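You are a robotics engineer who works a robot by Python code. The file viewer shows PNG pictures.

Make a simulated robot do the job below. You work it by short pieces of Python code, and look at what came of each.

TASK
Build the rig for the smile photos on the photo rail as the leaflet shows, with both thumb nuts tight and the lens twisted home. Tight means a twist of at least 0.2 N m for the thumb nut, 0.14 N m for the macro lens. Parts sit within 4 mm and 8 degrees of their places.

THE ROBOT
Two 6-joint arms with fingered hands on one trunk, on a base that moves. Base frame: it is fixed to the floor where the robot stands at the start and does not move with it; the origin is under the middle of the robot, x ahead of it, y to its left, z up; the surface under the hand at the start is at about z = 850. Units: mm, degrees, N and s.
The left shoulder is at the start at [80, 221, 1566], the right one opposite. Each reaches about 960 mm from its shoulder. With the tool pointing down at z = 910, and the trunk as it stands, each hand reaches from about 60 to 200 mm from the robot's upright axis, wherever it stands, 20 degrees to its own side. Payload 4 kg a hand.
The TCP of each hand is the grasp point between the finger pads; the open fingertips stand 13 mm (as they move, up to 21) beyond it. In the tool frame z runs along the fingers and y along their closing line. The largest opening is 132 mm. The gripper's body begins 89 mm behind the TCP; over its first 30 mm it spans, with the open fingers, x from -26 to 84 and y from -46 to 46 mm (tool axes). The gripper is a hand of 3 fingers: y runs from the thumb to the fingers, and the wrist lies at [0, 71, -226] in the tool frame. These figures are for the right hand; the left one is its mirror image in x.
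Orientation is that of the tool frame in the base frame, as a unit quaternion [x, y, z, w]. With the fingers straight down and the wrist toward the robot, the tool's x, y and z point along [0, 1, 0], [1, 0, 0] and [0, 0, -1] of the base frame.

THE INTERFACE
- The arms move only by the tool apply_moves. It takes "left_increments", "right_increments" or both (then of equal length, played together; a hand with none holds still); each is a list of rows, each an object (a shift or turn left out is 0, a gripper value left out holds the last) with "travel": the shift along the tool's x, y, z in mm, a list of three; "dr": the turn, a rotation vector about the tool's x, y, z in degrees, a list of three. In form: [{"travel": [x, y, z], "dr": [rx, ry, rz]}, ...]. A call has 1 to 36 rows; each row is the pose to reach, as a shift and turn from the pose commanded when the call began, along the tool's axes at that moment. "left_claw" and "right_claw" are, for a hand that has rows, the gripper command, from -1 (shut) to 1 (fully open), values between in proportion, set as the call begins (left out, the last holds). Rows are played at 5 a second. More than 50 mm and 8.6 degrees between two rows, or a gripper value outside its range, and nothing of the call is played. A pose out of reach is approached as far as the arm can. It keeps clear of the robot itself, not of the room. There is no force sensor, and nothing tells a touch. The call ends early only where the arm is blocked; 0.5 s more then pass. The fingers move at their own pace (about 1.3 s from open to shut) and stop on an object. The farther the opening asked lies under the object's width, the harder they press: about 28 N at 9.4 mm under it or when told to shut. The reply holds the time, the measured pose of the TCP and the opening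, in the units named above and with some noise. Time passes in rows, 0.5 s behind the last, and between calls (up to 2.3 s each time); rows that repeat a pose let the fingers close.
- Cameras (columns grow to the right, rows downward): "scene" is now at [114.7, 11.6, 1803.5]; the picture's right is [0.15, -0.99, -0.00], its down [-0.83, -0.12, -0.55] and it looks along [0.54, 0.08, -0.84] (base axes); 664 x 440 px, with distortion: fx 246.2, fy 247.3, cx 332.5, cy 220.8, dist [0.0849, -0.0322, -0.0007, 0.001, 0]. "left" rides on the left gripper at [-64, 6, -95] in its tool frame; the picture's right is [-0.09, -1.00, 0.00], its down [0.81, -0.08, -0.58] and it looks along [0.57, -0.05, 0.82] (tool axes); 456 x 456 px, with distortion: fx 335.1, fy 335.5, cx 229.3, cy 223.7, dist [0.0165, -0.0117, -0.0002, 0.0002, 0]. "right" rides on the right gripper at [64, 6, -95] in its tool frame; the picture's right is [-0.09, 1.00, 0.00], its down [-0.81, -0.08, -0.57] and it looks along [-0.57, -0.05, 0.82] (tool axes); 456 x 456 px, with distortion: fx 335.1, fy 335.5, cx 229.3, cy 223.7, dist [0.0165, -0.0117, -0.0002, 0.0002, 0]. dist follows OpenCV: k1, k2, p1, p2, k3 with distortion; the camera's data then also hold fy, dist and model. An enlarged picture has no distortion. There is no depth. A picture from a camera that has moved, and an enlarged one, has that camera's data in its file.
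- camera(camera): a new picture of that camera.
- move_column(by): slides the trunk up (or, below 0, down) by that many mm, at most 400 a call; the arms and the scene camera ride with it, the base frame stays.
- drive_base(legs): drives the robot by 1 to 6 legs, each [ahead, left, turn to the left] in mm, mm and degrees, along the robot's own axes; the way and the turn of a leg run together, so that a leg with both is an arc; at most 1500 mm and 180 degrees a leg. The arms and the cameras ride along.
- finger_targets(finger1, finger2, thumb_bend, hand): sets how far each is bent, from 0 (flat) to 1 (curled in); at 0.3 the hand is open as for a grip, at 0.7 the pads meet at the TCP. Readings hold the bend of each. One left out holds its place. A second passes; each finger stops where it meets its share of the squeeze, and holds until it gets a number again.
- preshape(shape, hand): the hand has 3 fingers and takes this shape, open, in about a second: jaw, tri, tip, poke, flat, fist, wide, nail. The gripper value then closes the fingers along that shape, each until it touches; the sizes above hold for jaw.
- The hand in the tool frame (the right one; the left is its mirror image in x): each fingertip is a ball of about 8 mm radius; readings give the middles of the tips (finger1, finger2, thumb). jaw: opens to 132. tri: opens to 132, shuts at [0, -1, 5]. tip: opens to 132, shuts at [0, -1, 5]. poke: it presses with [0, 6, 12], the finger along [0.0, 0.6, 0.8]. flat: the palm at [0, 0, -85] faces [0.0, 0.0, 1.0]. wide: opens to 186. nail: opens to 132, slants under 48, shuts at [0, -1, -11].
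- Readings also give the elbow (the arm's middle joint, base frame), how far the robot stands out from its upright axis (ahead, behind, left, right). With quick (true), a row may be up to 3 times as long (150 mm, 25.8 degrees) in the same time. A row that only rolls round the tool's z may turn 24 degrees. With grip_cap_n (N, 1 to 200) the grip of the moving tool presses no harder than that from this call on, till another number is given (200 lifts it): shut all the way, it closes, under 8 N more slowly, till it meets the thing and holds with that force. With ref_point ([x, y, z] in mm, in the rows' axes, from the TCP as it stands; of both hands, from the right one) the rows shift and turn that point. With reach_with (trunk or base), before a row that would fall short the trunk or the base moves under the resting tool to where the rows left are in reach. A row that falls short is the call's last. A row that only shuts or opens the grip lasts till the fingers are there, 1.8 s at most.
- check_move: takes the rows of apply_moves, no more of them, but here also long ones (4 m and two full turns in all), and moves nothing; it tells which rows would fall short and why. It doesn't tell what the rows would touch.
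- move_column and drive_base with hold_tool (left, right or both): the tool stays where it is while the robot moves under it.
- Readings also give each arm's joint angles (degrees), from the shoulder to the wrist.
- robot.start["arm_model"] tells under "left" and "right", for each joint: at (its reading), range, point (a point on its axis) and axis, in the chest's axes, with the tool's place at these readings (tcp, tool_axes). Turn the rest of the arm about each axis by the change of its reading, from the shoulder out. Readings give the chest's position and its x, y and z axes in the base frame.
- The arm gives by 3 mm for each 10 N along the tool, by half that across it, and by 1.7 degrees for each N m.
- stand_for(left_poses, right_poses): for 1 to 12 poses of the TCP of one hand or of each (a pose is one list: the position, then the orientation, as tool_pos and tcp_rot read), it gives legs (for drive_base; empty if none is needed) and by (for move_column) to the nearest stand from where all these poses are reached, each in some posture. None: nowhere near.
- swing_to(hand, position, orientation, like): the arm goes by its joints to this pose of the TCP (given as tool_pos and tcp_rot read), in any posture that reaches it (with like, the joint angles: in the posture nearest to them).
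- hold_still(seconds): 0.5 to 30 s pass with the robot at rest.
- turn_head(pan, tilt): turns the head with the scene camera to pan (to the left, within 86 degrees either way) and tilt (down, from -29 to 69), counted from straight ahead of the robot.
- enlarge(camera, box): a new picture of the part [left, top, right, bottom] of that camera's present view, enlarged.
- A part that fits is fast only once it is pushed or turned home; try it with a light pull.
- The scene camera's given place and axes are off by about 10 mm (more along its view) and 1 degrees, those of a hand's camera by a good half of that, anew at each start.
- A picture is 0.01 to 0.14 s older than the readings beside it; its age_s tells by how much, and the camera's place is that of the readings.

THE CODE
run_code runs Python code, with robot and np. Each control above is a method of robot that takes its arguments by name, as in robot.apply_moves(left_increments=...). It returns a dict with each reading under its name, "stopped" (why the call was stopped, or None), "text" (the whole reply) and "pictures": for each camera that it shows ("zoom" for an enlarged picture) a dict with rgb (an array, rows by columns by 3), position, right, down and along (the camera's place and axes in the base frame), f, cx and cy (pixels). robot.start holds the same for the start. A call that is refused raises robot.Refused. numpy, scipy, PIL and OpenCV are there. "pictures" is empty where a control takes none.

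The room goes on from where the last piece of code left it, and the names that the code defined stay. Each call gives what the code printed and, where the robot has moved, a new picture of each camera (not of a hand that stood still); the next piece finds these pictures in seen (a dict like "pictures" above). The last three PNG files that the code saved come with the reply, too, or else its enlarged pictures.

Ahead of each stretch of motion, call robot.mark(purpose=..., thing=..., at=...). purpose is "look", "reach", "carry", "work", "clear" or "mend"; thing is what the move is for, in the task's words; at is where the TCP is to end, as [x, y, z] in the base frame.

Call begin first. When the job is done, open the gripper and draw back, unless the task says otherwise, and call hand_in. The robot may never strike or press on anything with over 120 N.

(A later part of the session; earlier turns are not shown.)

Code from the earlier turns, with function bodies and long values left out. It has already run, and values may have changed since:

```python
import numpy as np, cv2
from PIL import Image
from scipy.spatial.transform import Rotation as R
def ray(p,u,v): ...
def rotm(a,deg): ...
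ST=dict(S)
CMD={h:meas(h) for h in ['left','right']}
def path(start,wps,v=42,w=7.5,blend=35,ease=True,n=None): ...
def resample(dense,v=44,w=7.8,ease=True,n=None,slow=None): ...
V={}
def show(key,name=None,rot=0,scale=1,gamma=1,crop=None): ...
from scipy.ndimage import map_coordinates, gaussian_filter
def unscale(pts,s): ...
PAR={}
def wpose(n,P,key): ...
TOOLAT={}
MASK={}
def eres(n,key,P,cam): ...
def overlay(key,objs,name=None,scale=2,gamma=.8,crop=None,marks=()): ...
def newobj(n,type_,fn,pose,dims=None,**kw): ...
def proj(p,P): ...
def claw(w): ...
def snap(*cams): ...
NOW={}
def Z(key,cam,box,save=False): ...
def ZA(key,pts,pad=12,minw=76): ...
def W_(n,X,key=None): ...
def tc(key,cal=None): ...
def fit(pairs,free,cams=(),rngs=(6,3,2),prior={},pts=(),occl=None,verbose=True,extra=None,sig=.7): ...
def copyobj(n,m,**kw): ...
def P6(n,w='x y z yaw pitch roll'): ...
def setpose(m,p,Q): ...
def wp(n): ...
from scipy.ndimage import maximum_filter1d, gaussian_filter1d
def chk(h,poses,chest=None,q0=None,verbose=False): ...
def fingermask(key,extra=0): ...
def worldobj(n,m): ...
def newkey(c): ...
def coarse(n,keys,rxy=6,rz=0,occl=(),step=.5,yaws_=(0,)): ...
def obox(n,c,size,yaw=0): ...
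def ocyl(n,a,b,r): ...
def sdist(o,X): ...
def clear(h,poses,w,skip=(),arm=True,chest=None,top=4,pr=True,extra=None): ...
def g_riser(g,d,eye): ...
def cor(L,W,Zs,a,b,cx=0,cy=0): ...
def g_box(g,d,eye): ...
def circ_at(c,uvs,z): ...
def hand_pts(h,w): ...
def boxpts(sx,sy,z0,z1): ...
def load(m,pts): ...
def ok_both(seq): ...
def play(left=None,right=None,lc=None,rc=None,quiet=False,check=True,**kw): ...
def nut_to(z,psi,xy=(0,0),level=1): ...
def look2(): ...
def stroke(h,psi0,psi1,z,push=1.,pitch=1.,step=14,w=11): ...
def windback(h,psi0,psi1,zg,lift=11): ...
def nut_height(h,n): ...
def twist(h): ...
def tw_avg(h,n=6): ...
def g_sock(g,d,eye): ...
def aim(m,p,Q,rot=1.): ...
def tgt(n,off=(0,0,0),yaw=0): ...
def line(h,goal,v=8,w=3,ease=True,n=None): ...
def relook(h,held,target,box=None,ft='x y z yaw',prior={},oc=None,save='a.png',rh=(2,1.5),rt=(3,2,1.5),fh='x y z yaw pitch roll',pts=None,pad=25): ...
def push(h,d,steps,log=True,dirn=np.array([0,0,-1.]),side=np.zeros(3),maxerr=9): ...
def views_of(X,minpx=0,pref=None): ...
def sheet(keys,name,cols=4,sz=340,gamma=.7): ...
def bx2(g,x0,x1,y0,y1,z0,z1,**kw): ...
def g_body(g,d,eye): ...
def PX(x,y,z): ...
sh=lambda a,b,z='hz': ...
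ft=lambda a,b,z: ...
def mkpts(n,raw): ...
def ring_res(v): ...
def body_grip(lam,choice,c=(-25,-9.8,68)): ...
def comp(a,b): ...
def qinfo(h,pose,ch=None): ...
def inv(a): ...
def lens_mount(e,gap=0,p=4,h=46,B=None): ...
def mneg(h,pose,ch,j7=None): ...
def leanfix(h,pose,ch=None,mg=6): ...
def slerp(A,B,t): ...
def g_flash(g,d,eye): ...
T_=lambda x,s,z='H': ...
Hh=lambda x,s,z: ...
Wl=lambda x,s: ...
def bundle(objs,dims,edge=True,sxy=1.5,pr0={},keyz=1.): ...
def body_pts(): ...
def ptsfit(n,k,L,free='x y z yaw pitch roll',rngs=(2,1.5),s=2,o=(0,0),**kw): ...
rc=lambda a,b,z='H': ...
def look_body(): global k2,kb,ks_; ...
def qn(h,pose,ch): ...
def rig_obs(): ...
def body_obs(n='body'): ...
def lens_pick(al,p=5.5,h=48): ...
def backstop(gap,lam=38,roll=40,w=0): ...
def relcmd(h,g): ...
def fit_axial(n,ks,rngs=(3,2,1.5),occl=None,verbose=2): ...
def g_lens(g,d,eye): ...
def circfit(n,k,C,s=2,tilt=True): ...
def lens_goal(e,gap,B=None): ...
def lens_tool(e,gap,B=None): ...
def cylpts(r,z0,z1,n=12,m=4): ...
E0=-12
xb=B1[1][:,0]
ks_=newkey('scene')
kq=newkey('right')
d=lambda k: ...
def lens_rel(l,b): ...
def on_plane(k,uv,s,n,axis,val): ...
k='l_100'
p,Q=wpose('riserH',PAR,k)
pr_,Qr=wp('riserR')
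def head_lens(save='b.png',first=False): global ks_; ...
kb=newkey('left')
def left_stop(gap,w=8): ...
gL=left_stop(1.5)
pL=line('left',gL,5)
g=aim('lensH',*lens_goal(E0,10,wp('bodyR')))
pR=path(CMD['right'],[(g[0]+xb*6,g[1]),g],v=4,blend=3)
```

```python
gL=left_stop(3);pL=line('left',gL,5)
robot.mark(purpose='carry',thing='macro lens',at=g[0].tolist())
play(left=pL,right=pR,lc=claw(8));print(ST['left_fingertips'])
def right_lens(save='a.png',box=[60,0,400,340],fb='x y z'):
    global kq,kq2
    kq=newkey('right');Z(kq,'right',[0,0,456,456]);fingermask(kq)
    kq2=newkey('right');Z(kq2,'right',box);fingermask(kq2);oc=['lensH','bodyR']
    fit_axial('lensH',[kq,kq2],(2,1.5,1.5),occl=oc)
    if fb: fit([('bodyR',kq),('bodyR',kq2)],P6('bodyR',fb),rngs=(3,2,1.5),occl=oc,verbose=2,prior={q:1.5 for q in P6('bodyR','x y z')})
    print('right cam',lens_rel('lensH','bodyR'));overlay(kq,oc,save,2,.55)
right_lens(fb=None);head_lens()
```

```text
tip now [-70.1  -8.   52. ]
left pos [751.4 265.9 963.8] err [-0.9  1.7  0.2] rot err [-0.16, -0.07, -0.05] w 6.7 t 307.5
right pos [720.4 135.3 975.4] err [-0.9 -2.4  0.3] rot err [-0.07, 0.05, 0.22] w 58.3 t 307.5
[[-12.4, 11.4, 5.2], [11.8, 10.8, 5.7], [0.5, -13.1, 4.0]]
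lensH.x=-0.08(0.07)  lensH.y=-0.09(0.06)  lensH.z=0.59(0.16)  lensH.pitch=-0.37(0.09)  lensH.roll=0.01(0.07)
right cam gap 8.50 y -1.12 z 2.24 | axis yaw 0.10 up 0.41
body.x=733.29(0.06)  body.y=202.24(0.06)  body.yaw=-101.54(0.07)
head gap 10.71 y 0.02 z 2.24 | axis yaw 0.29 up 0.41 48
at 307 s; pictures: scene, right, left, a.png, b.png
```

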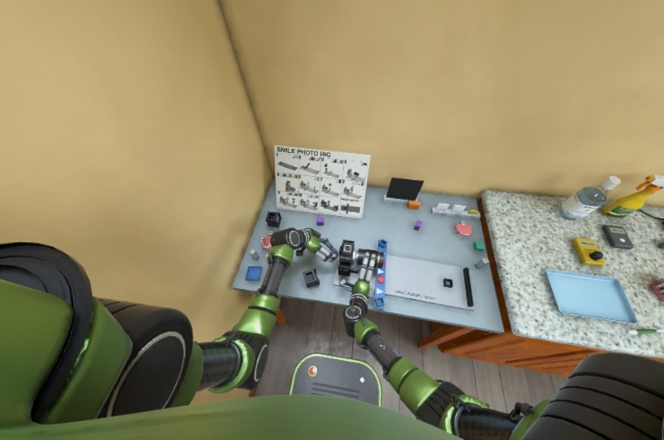

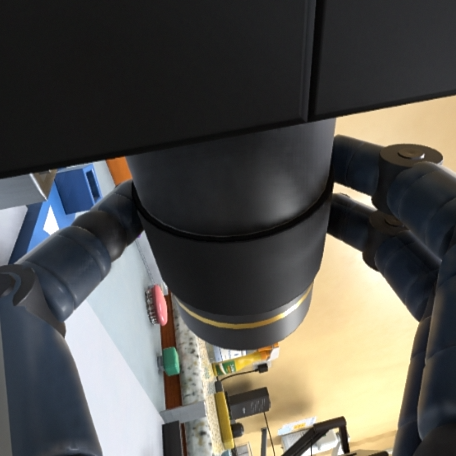

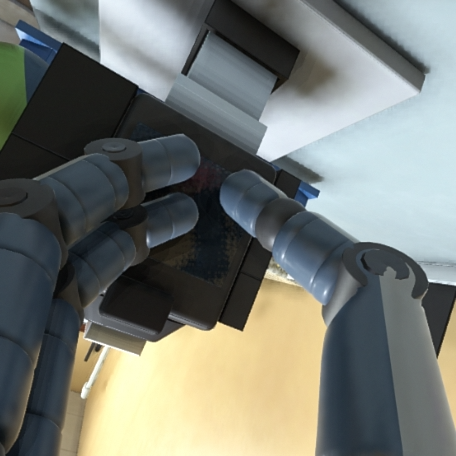

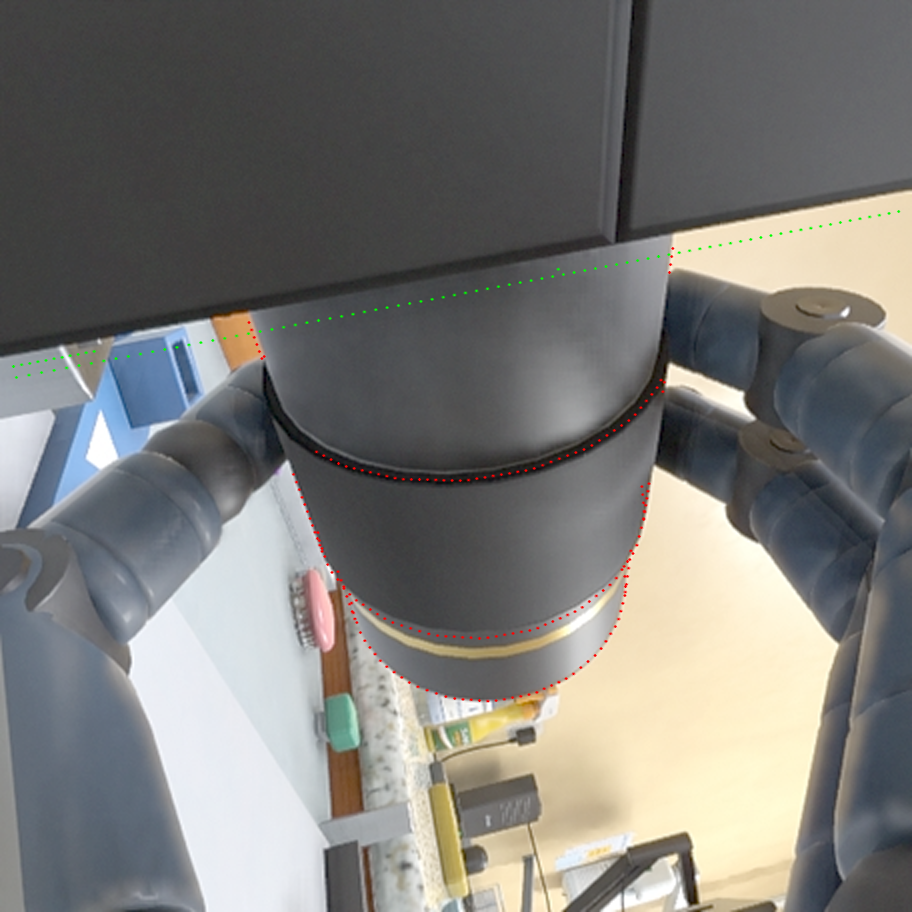

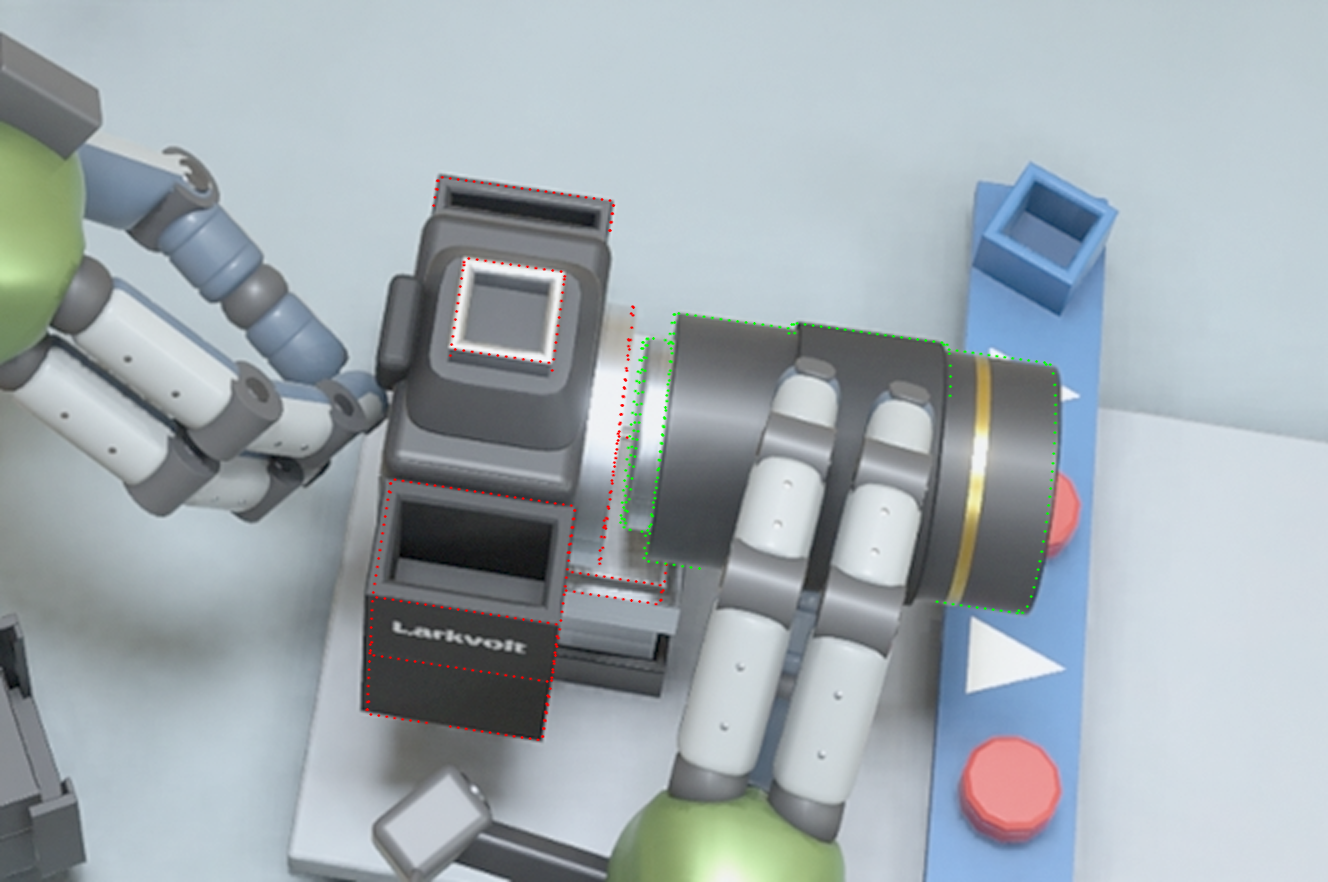

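```python
Z('r45','right',[0,130,100,230]);overlay('r45',['riserR','bodyR'],'a.png',2,.7)
c_=proj(tc(snap('scene')[0]),W_('body',[16,0,55.5]))[0];Z('s45','scene',[c_[0]-22,c_[1]-14.6,c_[0]+22,c_[1]+14.6]);overlay('s45',['body','lensS'],'b.png',2,.7,crop=[400,0,950,880]);show('s45','c.png',0,2,.7,crop=[200,0,475,440])
print('seam',on_plane(kq,(617,241),2,'bodyR',1,PAR['body:wy0']))
```

```text
seam [  2.8 -66.3  54.5]
at 307 s; pictures: a.png, b.png, c.png
```

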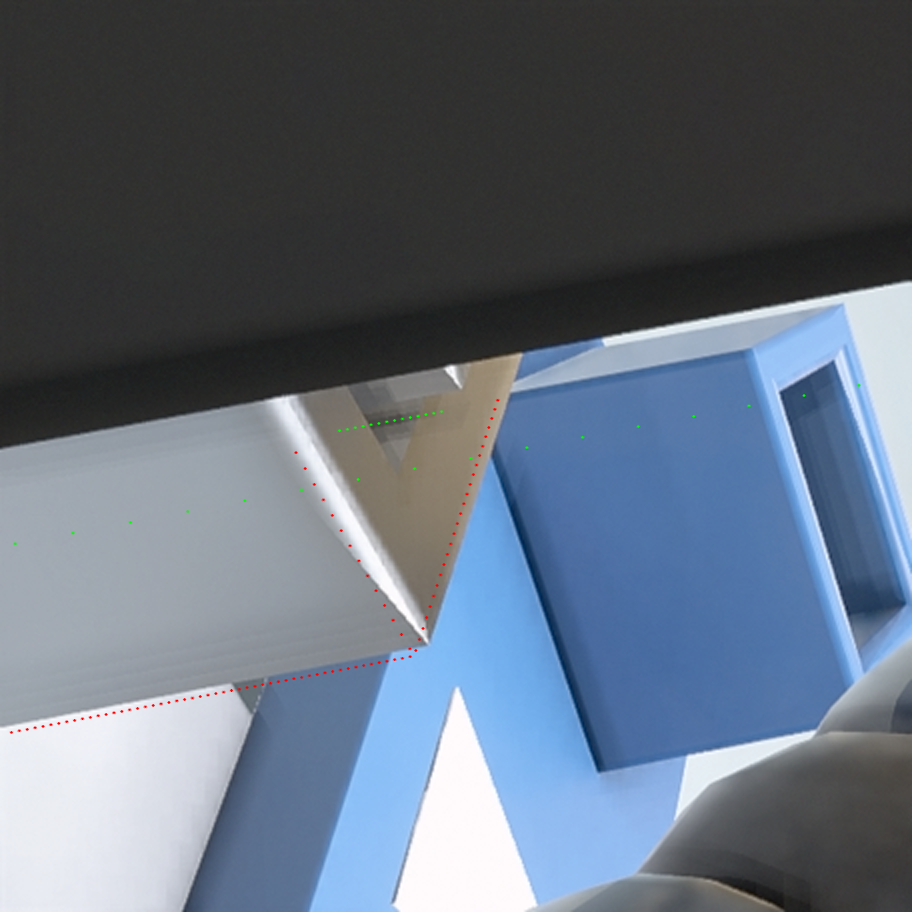

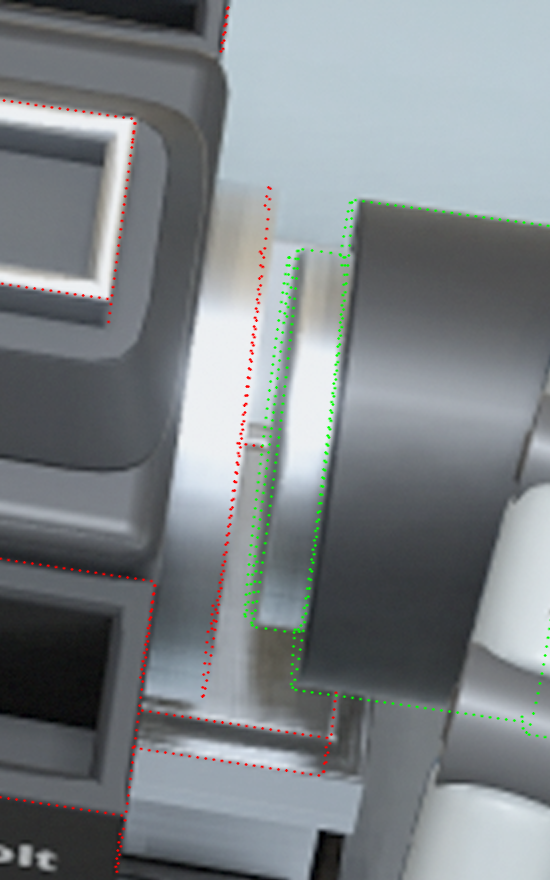

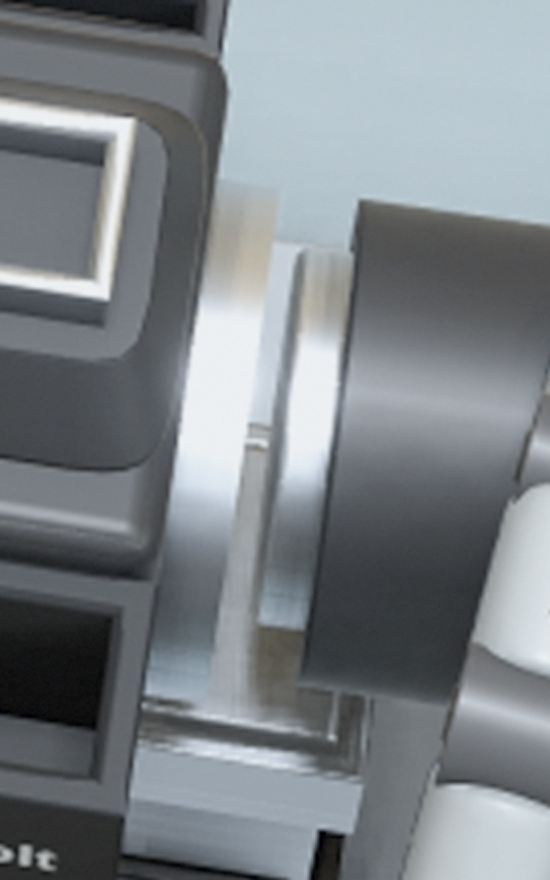

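```python
def seam_z(k,B):
    """height of the dark seam on the body's near face, in the body frame B"""
    c=tc(k);img=V[k]['rgb'].astype(float).mean(2);zs=np.arange(46,60,.05);out=[]
    for x in(2.,1,0,-1):
        U_=proj(c,B[0]+np.c_[np.full(len(zs),x),np.full(len(zs),PAR['body:wy0']),zs]@B[1].T)
        if U_[:,1].min()<1: continue
        I=gaussian_filter1d(map_coordinates(img,[U_[:,1],U_[:,0]],order=1,mode='nearest'),2);out.append(zs[I.argmin()])
    return np.median(out)
def head_off(save=None):
    """lens barrel against the ring, along the head picture's vertical; and the gap"""
    k=newkey('scene');c_=proj(tc(snap('scene')[0]),W_('body',[16,0,55.5]))[0];Z(k,'scene',[c_[0]-22,c_[1]-14.6,c_[0]+22,c_[1]+14.6])
    c=tc(k);B=wp('body');img=np.sqrt(V[k]['rgb'].astype(float));v=B[1].T@(B[0]+B[1]@np.array([12,0,55.5])-c['position']);v[0]=0;v/=np.linalg.norm(v);u=np.array([0,-v[2],v[1]])
    def edge(xs,t0,t1):
        ts=np.arange(t0,t1,.05);I=0
        for x in xs:
            U_=proj(c,B[0]+(np.array([x,0,55.5])+ts[:,None]*u)@B[1].T);I=I+np.stack([map_coordinates(img[...,j],[U_[:,1],U_[:,0]],order=1) for j in range(3)],1)
        G=np.linalg.norm(gaussian_filter1d(I,4,axis=0,order=1),axis=1);return ts[G.argmax()]
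    r=edge([6,7,8,9,10],30.5,35.5),edge([7,8,9,10],-35.5,-30.5);l=edge(np.arange(27,36),28,35),edge(np.arange(36,41),-35,-27.5)
    xs=np.arange(8,34,.05);I=0
    for t in np.arange(26,30,.5):
        U_=proj(c,B[0]+(np.array([0,0,55.5])+t*u+xs[:,None]*np.array([1.,0,0]))@B[1].T);I=I+map_coordinates(img.mean(2),[U_[:,1],U_[:,0]],order=1)
    xf=xs[gaussian_filter1d(I,4,order=1).argmin()]
    if save: show(k,save,0,2,.7,crop=[150,0,525,440])
    return dict(ring=np.round(r,2),lens=np.round(l,2),off=round((sum(l)-sum(r))/2,2),flange=round(xf,2),u=u.round(3))
# make bodyR agree with the present solution, and take the seam's height from it
p,Q=wp('bodyR');setpose('bodyR',p+Q@np.array([-2.5,-2.55,1.42]),Q);print(lens_rel('lensH','bodyR'));SEAM=seam_z(kq,wp('bodyR'));H0=head_off();print(SEAM,H0)
def solve_lens(save=None):
    global kq
    kq=newkey('right');Z(kq,'right',[0,0,456,456]);fingermask(kq);H=head_off(save);p,Q=wp('bodyR');lp,lQ=wp('lensH');u=H['u']
    for it in range(6):
        f=Q.T@(lp+lQ[:,2]*PAR['lens:z3']-p)-[PAR['body:mx'],0,PAR['body:mz']]
        p=p+Q@np.array([f[0]-(H['flange']-13),(f@u-(H['off']-H0['off']+1.65))/u[1],0]);p=p+Q@np.array([0,0,seam_z(kq,(p,Q))-SEAM])
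    setpose('bodyR',p,Q);print(H,lens_rel('lensH','bodyR'))
g=aim('lensH',*lens_goal(E0,8.5,wp('bodyR')),rot=.5)
play(right=line('right',g,2));solve_lens('b.png')
```

```text
gap 11.00 y 1.43 z 0.82 | axis yaw 0.10 up 0.41
52.074999999999655 {'ring': array([ 32.3, -33.6]), 'lens': array([ 32.3, -29.2]), 'off': np.float64(2.2), 'flange': np.float64(23.5), 'u': array([0. , 0.9, 0.4])}
right pos [719.3 137.8 974.5] err [-1.  -2.6  0.8] rot err [-0.27, 0.13, 0.15] w 58.3 t 308.7
{'ring': array([ 32.2, -33.6]), 'lens': array([ 30.6, -30.9]), 'off': np.float64(0.52), 'flange': np.float64(20.7), 'u': array([0. , 0.9, 0.4])} gap 7.70 y 0.19 z -0.48 | axis yaw -0.02 up 0.42
at 309 s; pictures: scene, right, b.png
```

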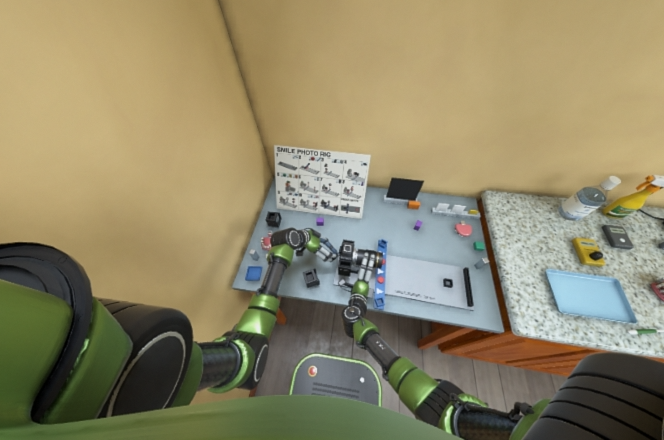

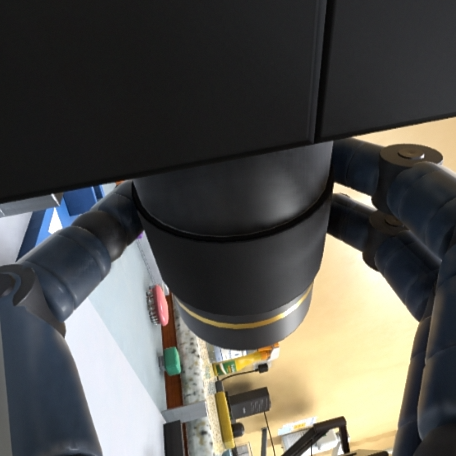

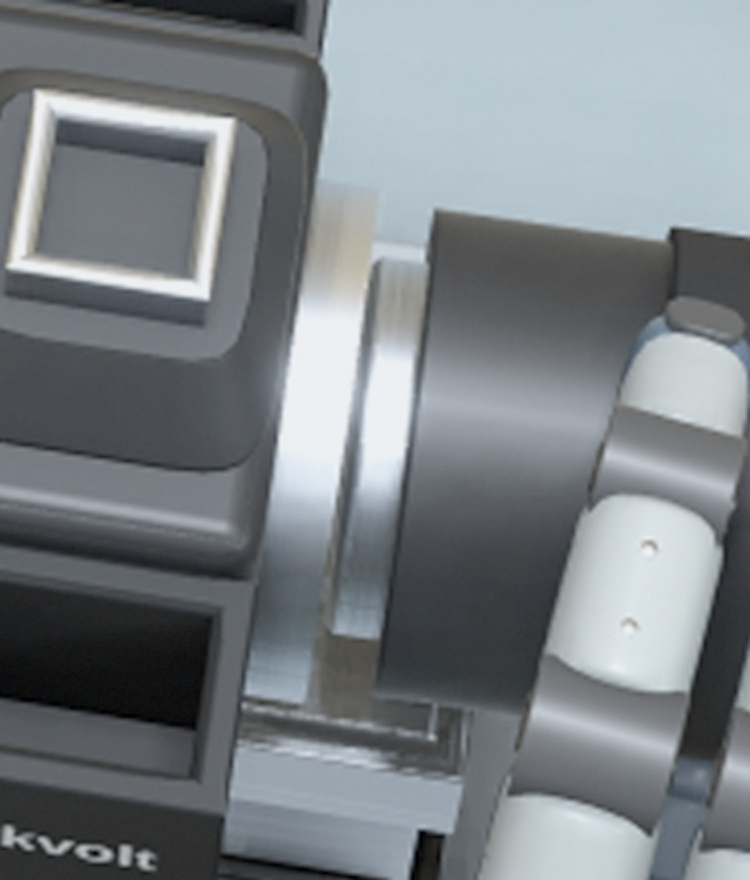

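```python
LM=[[(0,175),(70,150),(100,130),(205,128),(208,225),(150,255),(85,305),(60,456),(0,456)],[(215,165),(270,168),(430,250),(456,456),(315,456),(315,305),(215,215)]]
def left_body(save='c.png',free='x y z'):
    kb=newkey('left');Z(kb,'left',[0,0,456,456]);MASK[kb]=LM
    coarse('bodyL',[kb],2,1);fit([('bodyL',kb)],P6('bodyL',free),rngs=(3,2,1.5),verbose=2)
    if save: overlay(kb,['bodyL'],save,1.5,.55)
    return kb
left_body();gL=left_stop(.6,5.5);print(gL[0]-CMD['left'][0])
gL=(CMD['left'][0]+xb*np.clip((gL[0]-CMD['left'][0])@xb,0,2.5),gL[1])
xb=wp('bodyR')[1][:,0];p,Q=CMD['right'];g=(p-xb*8.3+[0,0,.3],Q)
robot.mark(purpose='carry',thing='macro lens',at=g[0].tolist())
play(left=[gL],right=path((p,Q),[g],v=2,ease=False));solve_lens('b.png');left_body()
```

```text
bodyL.x=732.99(0.06)  bodyL.y=200.18(0.12)  bodyL.z=915.66(0.07)
tip now [-54.2  -0.4  56.2]
[-2.3 -3.6 -0.7]
left pos [750.8 263.9 965.6] err [-1.   2.1  2. ] rot err [-0.29, 0.05, 0.01] w 8.1 t 310.3
right pos [719.8 144.5 972.8] err [-2.1 -4.1 -1.2] rot err [0.04, -0.16, -0.01] w 58.3 t 310.3
{'ring': array([ 32.3, -33.6]), 'lens': array([ 29.9, -30.1]), 'off': np.float64(0.62), 'flange': np.float64(14.4), 'u': array([0. , 0.9, 0.4])} gap 1.40 y 0.25 z -0.36 | axis yaw -0.18 up 0.06
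bodyL.x=733.17(0.06)  bodyL.y=200.00(0.11)  bodyL.z=916.76(0.06)
at 310 s; pictures: scene, right, b.png, c.png
```

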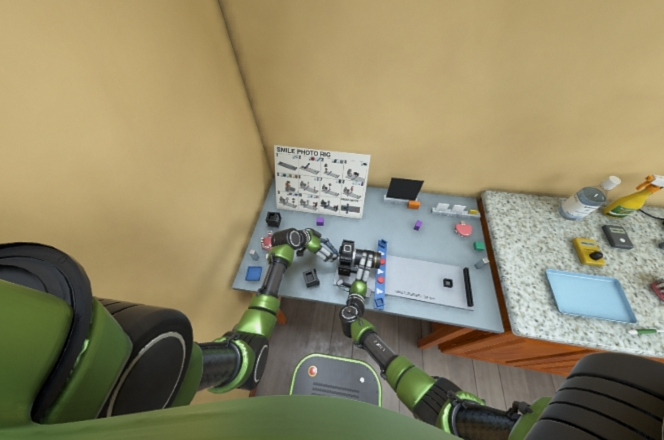

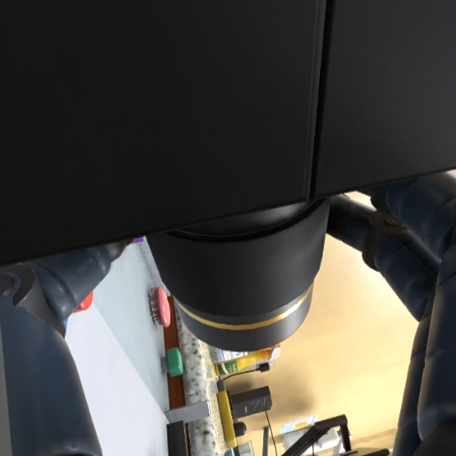

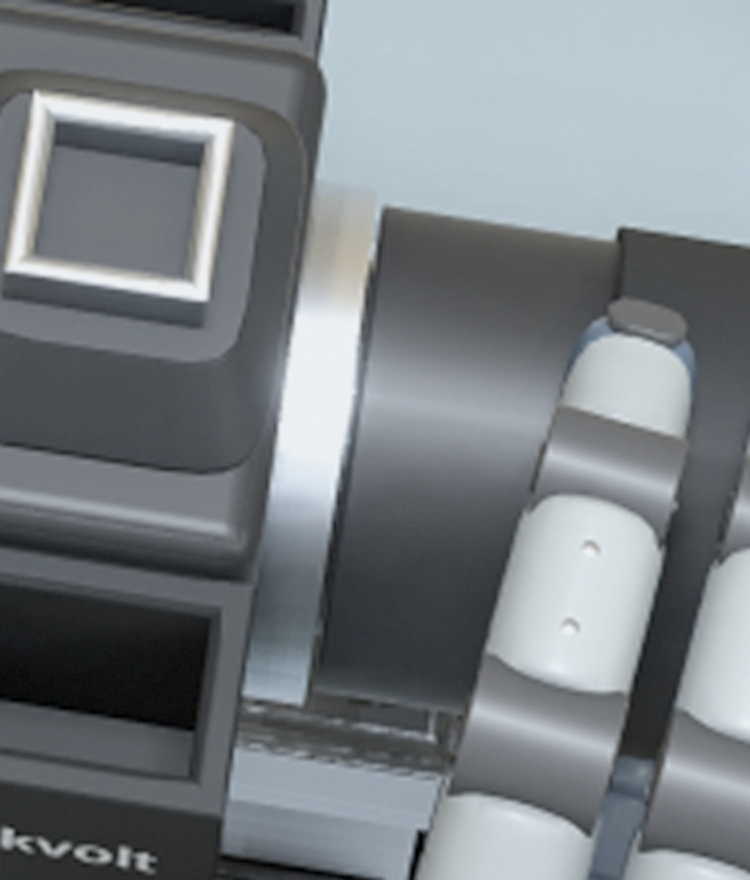

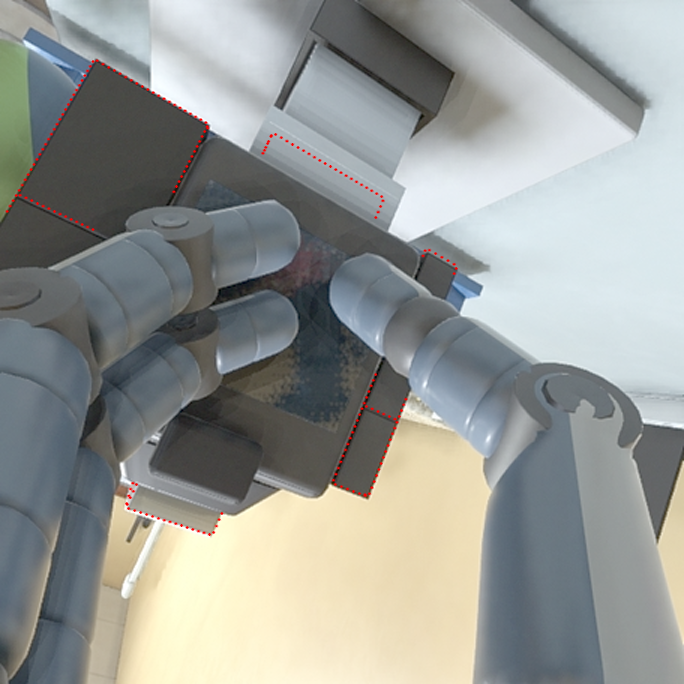

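```python
def twist_seq(deg,adv=0,step=5):
    p,Q=CMD['right'];tp,T=NOW['right'];lp,lQ=wp('lensH');a=wp('bodyR')[1]@np.array([-1.,0,0]);c=lp+lQ[:,2]*90+(p-tp)
    n=max(1,int(np.ceil(abs(deg)/step)));out=[]
    for t in np.arange(1,n+1)/n:
        M=rotm(a,deg*t);out.append((c+M@(p-c)+a*adv*min(1,t*n),M@Q))
    return out
def lens_state(save='b.png'):
    tp,T=NOW['right'];c,C=CMD['right'];a=wp('bodyR')[1]@np.array([-1.,0,0]);B=wp('bodyR')[1]
    e=np.degrees(np.arctan2(-(B.T@T[:,2])[2],(B.T@T[:,2])[1]))
    print('e %.1f'%e,'lag %.2f'%(-np.degrees(R.from_matrix(T@C.T).as_rotvec())@a),'err body',(B.T@(tp-c)).round(1),'left err',(B.T@(NOW['left'][0]-CMD['left'][0])).round(1),ST['right_fingertips'])
    left_body(None,'x y z roll pitch');print(head_off(save))
lens_state(None)
gL=(CMD['left'][0]+xb*1.8,CMD['left'][1]);seq=twist_seq(25,1.3);chk('right',seq)
robot.mark(purpose='work',thing='macro lens',at=seq[-1][0].tolist())
play(left=[gL],right=seq);lens_state()
```

```text
e -12.1 lag 0.15 err body [ 4.4 -1.3 -1.2] left err [-1.8 -1.4  2. ] [[12.2, 35.5, 3.3], [-12.3, 35.8, 5.6], [0.1, -38.6, 4.0]]
bodyL.x=733.63(0.11)  bodyL.y=201.01(0.28)  bodyL.z=916.54(0.12)  bodyL.roll=0.16(0.07)  bodyL.pitch=1.11(0.26)
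{'ring': array([ 32.3, -33.6]), 'lens': array([ 29.9, -30.6]), 'off': np.float64(0.32), 'flange': np.float64(14.4), 'u': array([0. , 0.9, 0.4])}
right rows 5 min margin 57 at 3 max step 10 elbow 249 minJ4 69 end q [-40.8  -8.5   0.   85.6 -34.3 -57.3  63. ]
left pos [750.8 263.8 965.7] err [-0.6  3.8  2.1] rot err [-0.36, -0.01, 0.07] w 7.4 t 311.9
right pos [721.8 144.9 974. ] err [-1.1 -4.8 -0.8] rot err [-0.21, -0.19, 0.14] w 58.2 t 311.9
e 12.7 lag 0.23 err body [ 5.  -0.1 -0.8] left err [-3.6 -1.4  2.1] [[12.2, 35.5, 3.3], [-12.3, 35.8, 5.6], [0.1, -38.6, 4.0]]
bodyL.x=734.42(0.12)  bodyL.y=201.48(0.27)  bodyL.z=916.45(0.12)  bodyL.roll=0.30(0.07)  bodyL.pitch=1.71(0.25)
{'ring': array([ 32.6, -33.3]), 'lens': array([ 30.4, -34.4]), 'off': np.float64(-1.67), 'flange': np.float64(14.35), 'u': array([0. , 0.9, 0.4])}
at 312 s; pictures: scene, right, b.png
```

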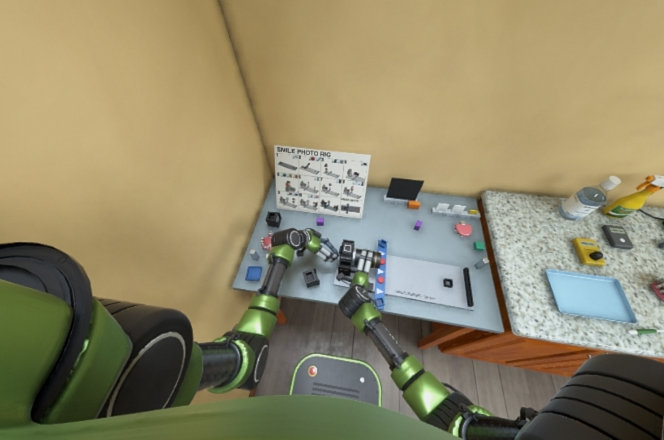

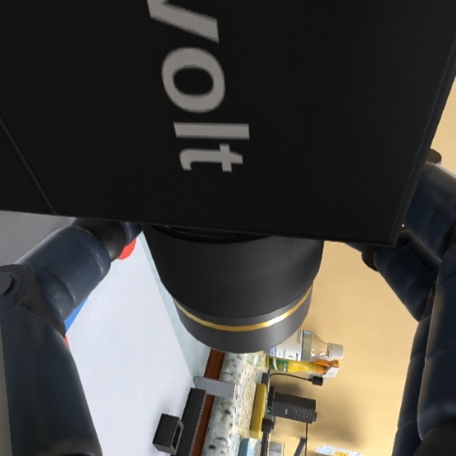

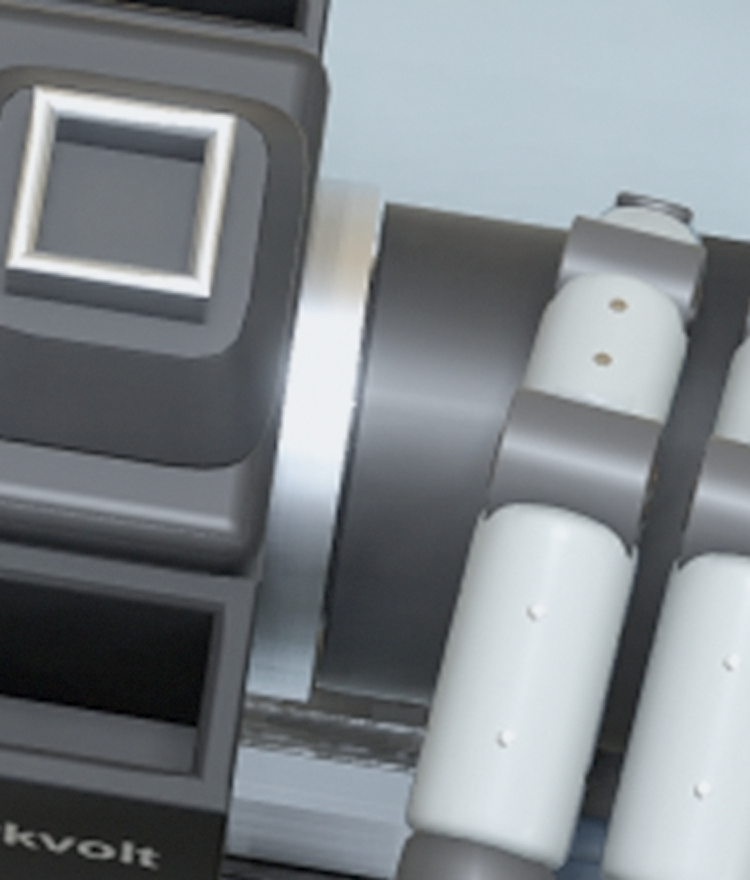

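```python
def lag():
    tp,T=NOW['right'];c,C=CMD['right'];a=wp('bodyR')[1]@np.array([-1.,0,0]);return -np.degrees(R.from_matrix(T@C.T).as_rotvec())@a
for i in range(3):
    play(right=twist_seq(12,0,4),quiet=True);lens_state()
    if lag()>.6 or abs(PAR['bodyL.roll'])>1.3: break
```

```text
e 25.2 lag -0.19 err body [ 4.3  0.6 -2.2] left err [-3.8 -1.   2. ] [[12.2, 35.5, 3.3], [-12.3, 35.8, 5.6], [0.1, -38.6, 4.0]]
bodyL.x=734.07(0.13)  bodyL.y=201.17(0.28)  bodyL.z=916.46(0.12)  bodyL.roll=0.27(0.07)  bodyL.pitch=1.59(0.27)
{'ring': array([ 32.5, -33.4]), 'lens': array([ 30.2, -32.2]), 'off': np.float64(-0.58), 'flange': np.float64(14.3), 'u': array([0. , 0.9, 0.4])}
e 37.0 lag -0.02 err body [ 4.1 -0.9 -1.9] left err [-4.2 -0.6  1. ] [[12.4, 35.1, 3.0], [-12.3, 35.8, 5.6], [0.1, -38.6, 4.0]]
bodyL.x=734.15(0.13)  bodyL.y=201.46(0.28)  bodyL.z=915.59(0.12)  bodyL.roll=0.43(0.07)  bodyL.pitch=1.64(0.26)
{'ring': array([ 32.1, -31.4]), 'lens': array([ 29.9, -32.2]), 'off': np.float64(-1.55), 'flange': np.float64(13.8), 'u': array([0. , 0.9, 0.4])}
e 49.2 lag -0.21 err body [ 3.8 -2.1 -2.2] left err [-4.4 -0.5  0.9] [[12.4, 35.1, 3.0], [-12.3, 35.8, 5.6], [0.1, -38.6, 4.0]]
bodyL.x=734.21(0.12)  bodyL.y=201.64(0.27)  bodyL.z=915.57(0.12)  bodyL.roll=0.29(0.06)  bodyL.pitch=1.58(0.25)
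{'ring': array([ 32., -32.]), 'lens': array([ 30.1, -33.8]), 'off': np.float64(-1.85), 'flange': np.float64(24.55), 'u': array([0. , 0.9, 0.4])}
at 315 s; pictures: scene, right, b.png
```

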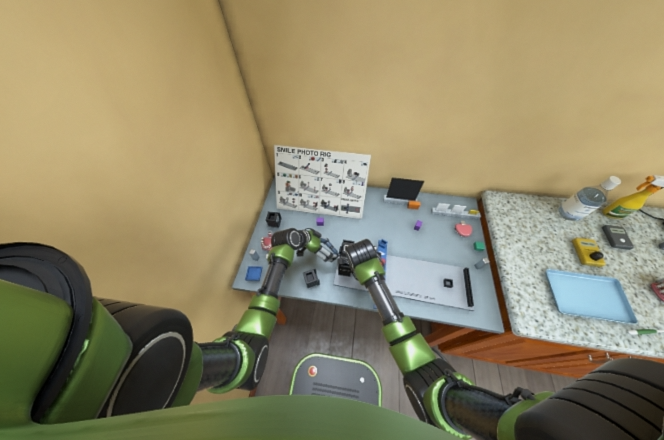

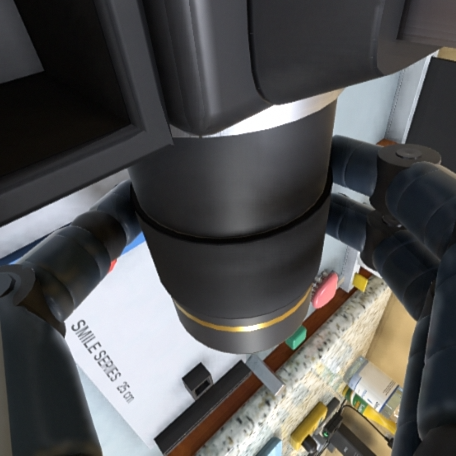

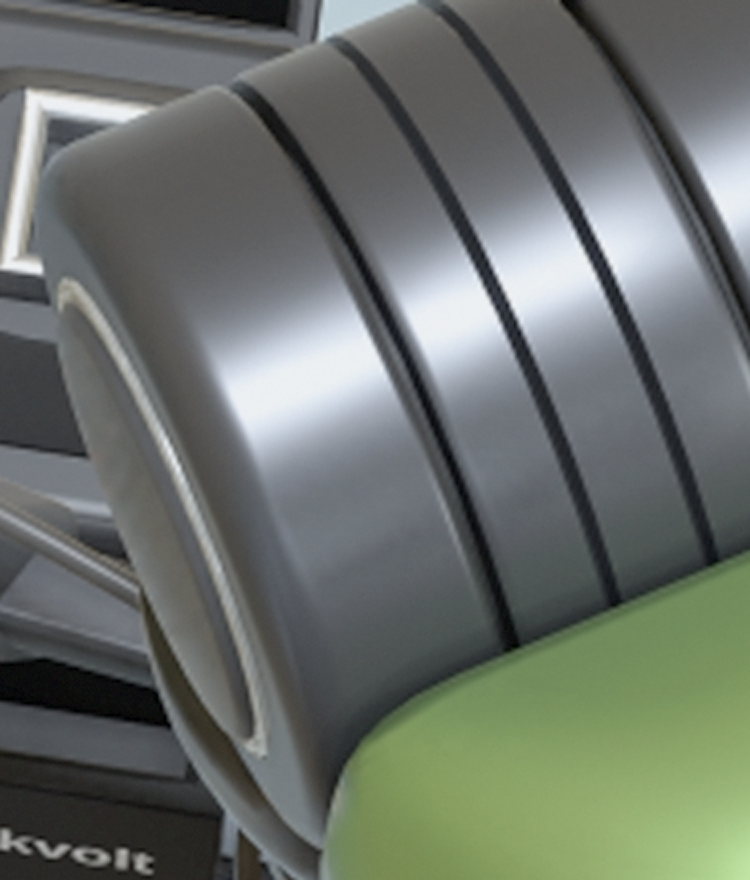

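```python
for i in range(2):
    seq=twist_seq(8,0,4)
    if not chk('right',seq): break
    play(right=seq,quiet=True);lens_state(None)
    if lag()>.45 or abs(PAR['bodyL.roll']-.3)>.9: break
kq=newkey('right');Z(kq,'right',[100,0,400,300]);show(kq,'a.png',0,2,.5)
```

```text
right rows 2 min margin 12 at 1 max step 4 elbow 256 minJ4 88 end q [ -27.9    6.2    0.    87.9   -1.7 -103.4   33.5]
e 57.0 lag -0.03 err body [ 4.  -1.7 -1.3] left err [-4.7 -0.7  1.3] [[12.4, 35.1, 3.0], [-12.3, 35.8, 5.6], [0.1, -38.6, 4.0]]
bodyL.x=734.02(0.12)  bodyL.y=201.58(0.26)  bodyL.z=915.68(0.12)  bodyL.roll=0.21(0.06)  bodyL.pitch=1.53(0.24)
{'ring': array([ 32.8, -33.8]), 'lens': array([ 32.1, -33.6]), 'off': np.float64(-0.2), 'flange': np.float64(33.4), 'u': array([0. , 0.9, 0.4])}
right rows 2 min margin 5 at 1 max step 3 elbow 267 minJ4 83 end q [ -25.9   10.7    0.    83.2    1.7 -110.3   31.7]
e 64.7 lag 0.23 err body [ 3.9  0.1 -1.5] left err [-4.7 -0.2  1. ] [[12.4, 35.1, 3.0], [-12.3, 35.8, 5.6], [0.1, -38.6, 4.0]]
bodyL.x=734.15(0.12)  bodyL.y=201.22(0.28)  bodyL.z=915.79(0.12)  bodyL.roll=-0.14(0.06)  bodyL.pitch=1.10(0.26)
{'ring': array([ 34.7, -33.1]), 'lens': array([ 33.5, -30.6]), 'off': np.float64(0.7), 'flange': np.float64(9.9), 'u': array([0. , 0.9, 0.4])}
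at 317 s; pictures: scene, right, a.png
```

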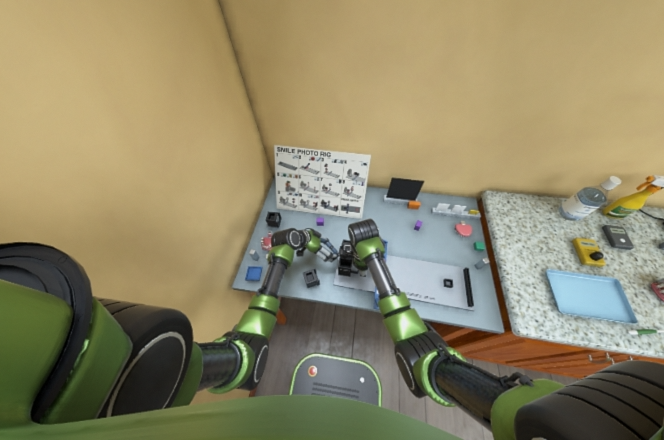

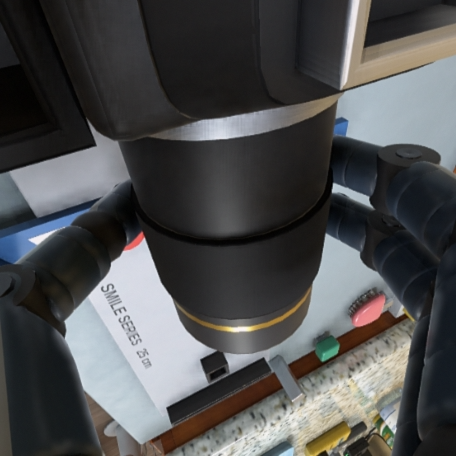

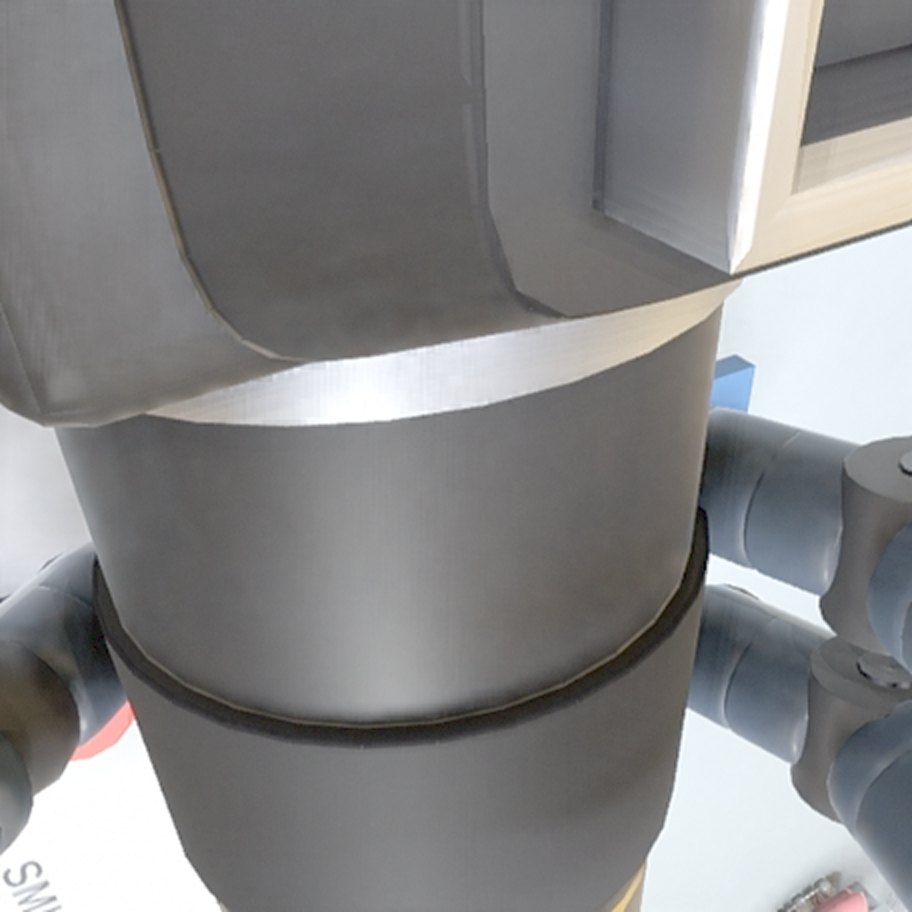

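```python
kq0=kq;p,Q=CMD['right'];xb=wp('bodyR')[1][:,0]
robot.mark(purpose='work',thing='macro lens',at=(p+xb*6).tolist())
play(right=[(p+xb*s,Q) for s in(2,4,6)],quiet=True);lens_state(None)
kq=newkey('right');Z(kq,'right',[100,0,400,300])
Image.fromarray(np.hstack([show(kq0,None,0,1.5,.5),show(kq,None,0,1.5,.5)])).save('a.png')
```

```text
e 64.8 lag 0.20 err body [ 1.  -1.2 -2.9] left err [-3.8 -0.5  1. ] [[12.4, 35.1, 3.0], [-12.3, 35.8, 5.6], [0.1, -38.6, 4.0]]
bodyL.x=734.61(0.11)  bodyL.y=200.67(0.28)  bodyL.z=916.62(0.11)  bodyL.roll=1.01(0.07)  bodyL.pitch=1.83(0.28)
{'ring': array([ 34.8, -33. ]), 'lens': array([ 32.4, -29.4]), 'off': np.float64(0.57), 'flange': np.float64(13.55), 'u': array([0. , 0.9, 0.4])}
at 318 s; pictures: scene, right, a.png
```

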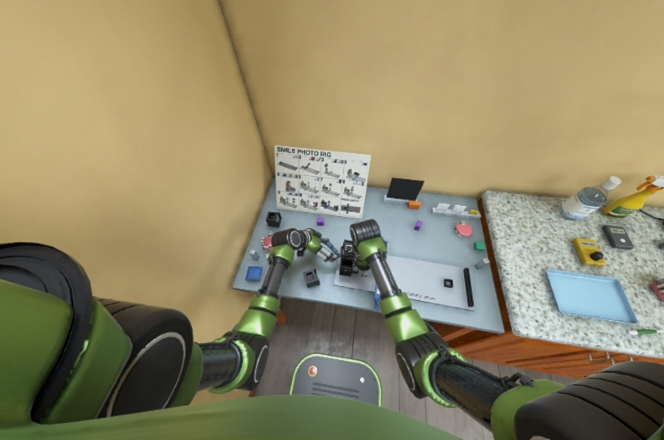

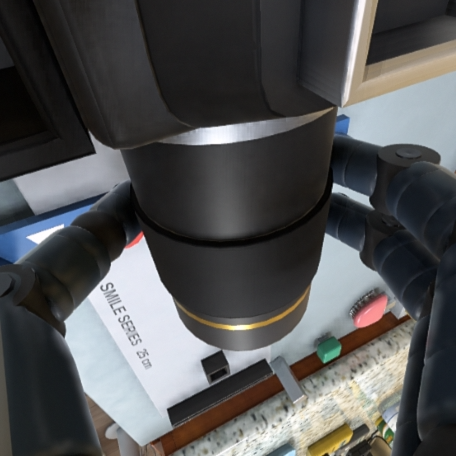

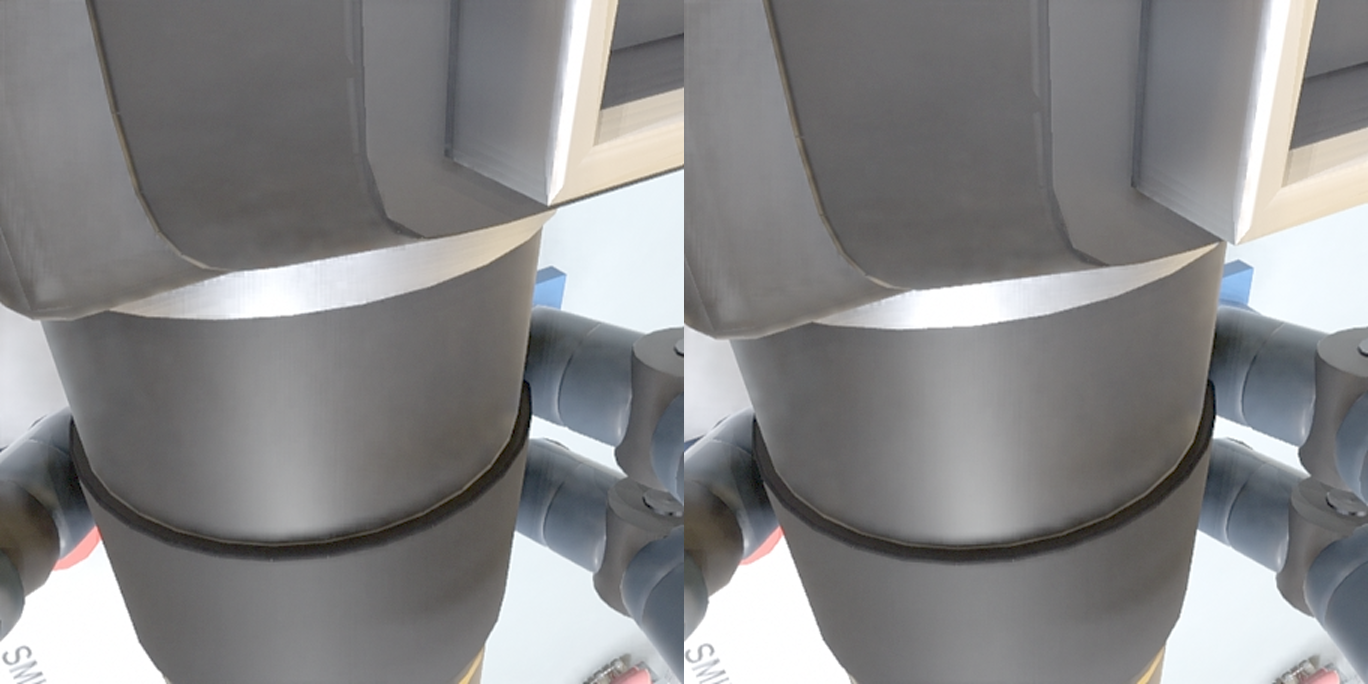

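```python
p,Q=CMD['right'];CMD0=(p-xb*3.6,Q);save_=CMD['right'];CMD['right']=CMD0
tp,T=NOW['right'];NOW['right']=(tp-xb*1.8,T);seq=twist_seq(-76,0,7.6);CMD['right']=save_;NOW['right']=(tp,T)
seq=[CMD0,CMD0]+resample([CMD0]+seq,w=8)
a=chk('right',seq);body_obs('bodyR');act=[(s[0]+xb*2.6+[0,0,-1],s[1]) for s in seq];clear('right',act,82,skip=('lens',))
gL=(CMD['left'][0]-xb*1.2,CMD['left'][1])
robot.mark(purpose='work',thing='macro lens',at=seq[-1][0].tolist())
play(left=[gL],right=[CMD0],quiet=True)
play(right=seq[1:],rc=claw(82))
lens_state();kq=newkey('right');Z(kq,'right',[0,0,456,456]);fingermask(kq);overlay(kq,['lensH'],'a.png',1.5,.5)
```

```text
right rows 13 min margin 5 at 0 max step 15 elbow 248 minJ4 64 end q [-44.8  -5.1   0.   64.5 -77.6 -45.4 107.4]
clear right [('riser', (4.1, 't1', 12)), ('body', (4.9, 'cam0', 7)), ('bodyshoe', (20.8, 'cam0', 0)), ('bodyhump', (23.1, 'cam0', 2))]
right pos [722.3 145.5 972.6] err [ 0.3 -2.  -1.6] rot err [0.17, 0.04, 0.38] w 82.2 t 322.6
e -10.9 lag -0.08 err body [ 1.9  0.7 -1.6] left err [-1.9 -2.   1.1] [[12.4, 49.3, 4.9], [-11.5, 48.7, 5.6], [-0.6, -50.8, 3.7]]
bodyL.x=734.53(0.14)  bodyL.y=201.22(0.30)  bodyL.z=916.48(0.11)  bodyL.roll=0.46(0.07)  bodyL.pitch=1.75(0.28)
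{'ring': array([ 32.6, -33.4]), 'lens': array([ 30.2, -29.4]), 'off': np.float64(0.8), 'flange': np.float64(15.0), 'u': array([0. , 0.9, 0.4])}
at 323 s; pictures: scene, right, b.png, a.png
```

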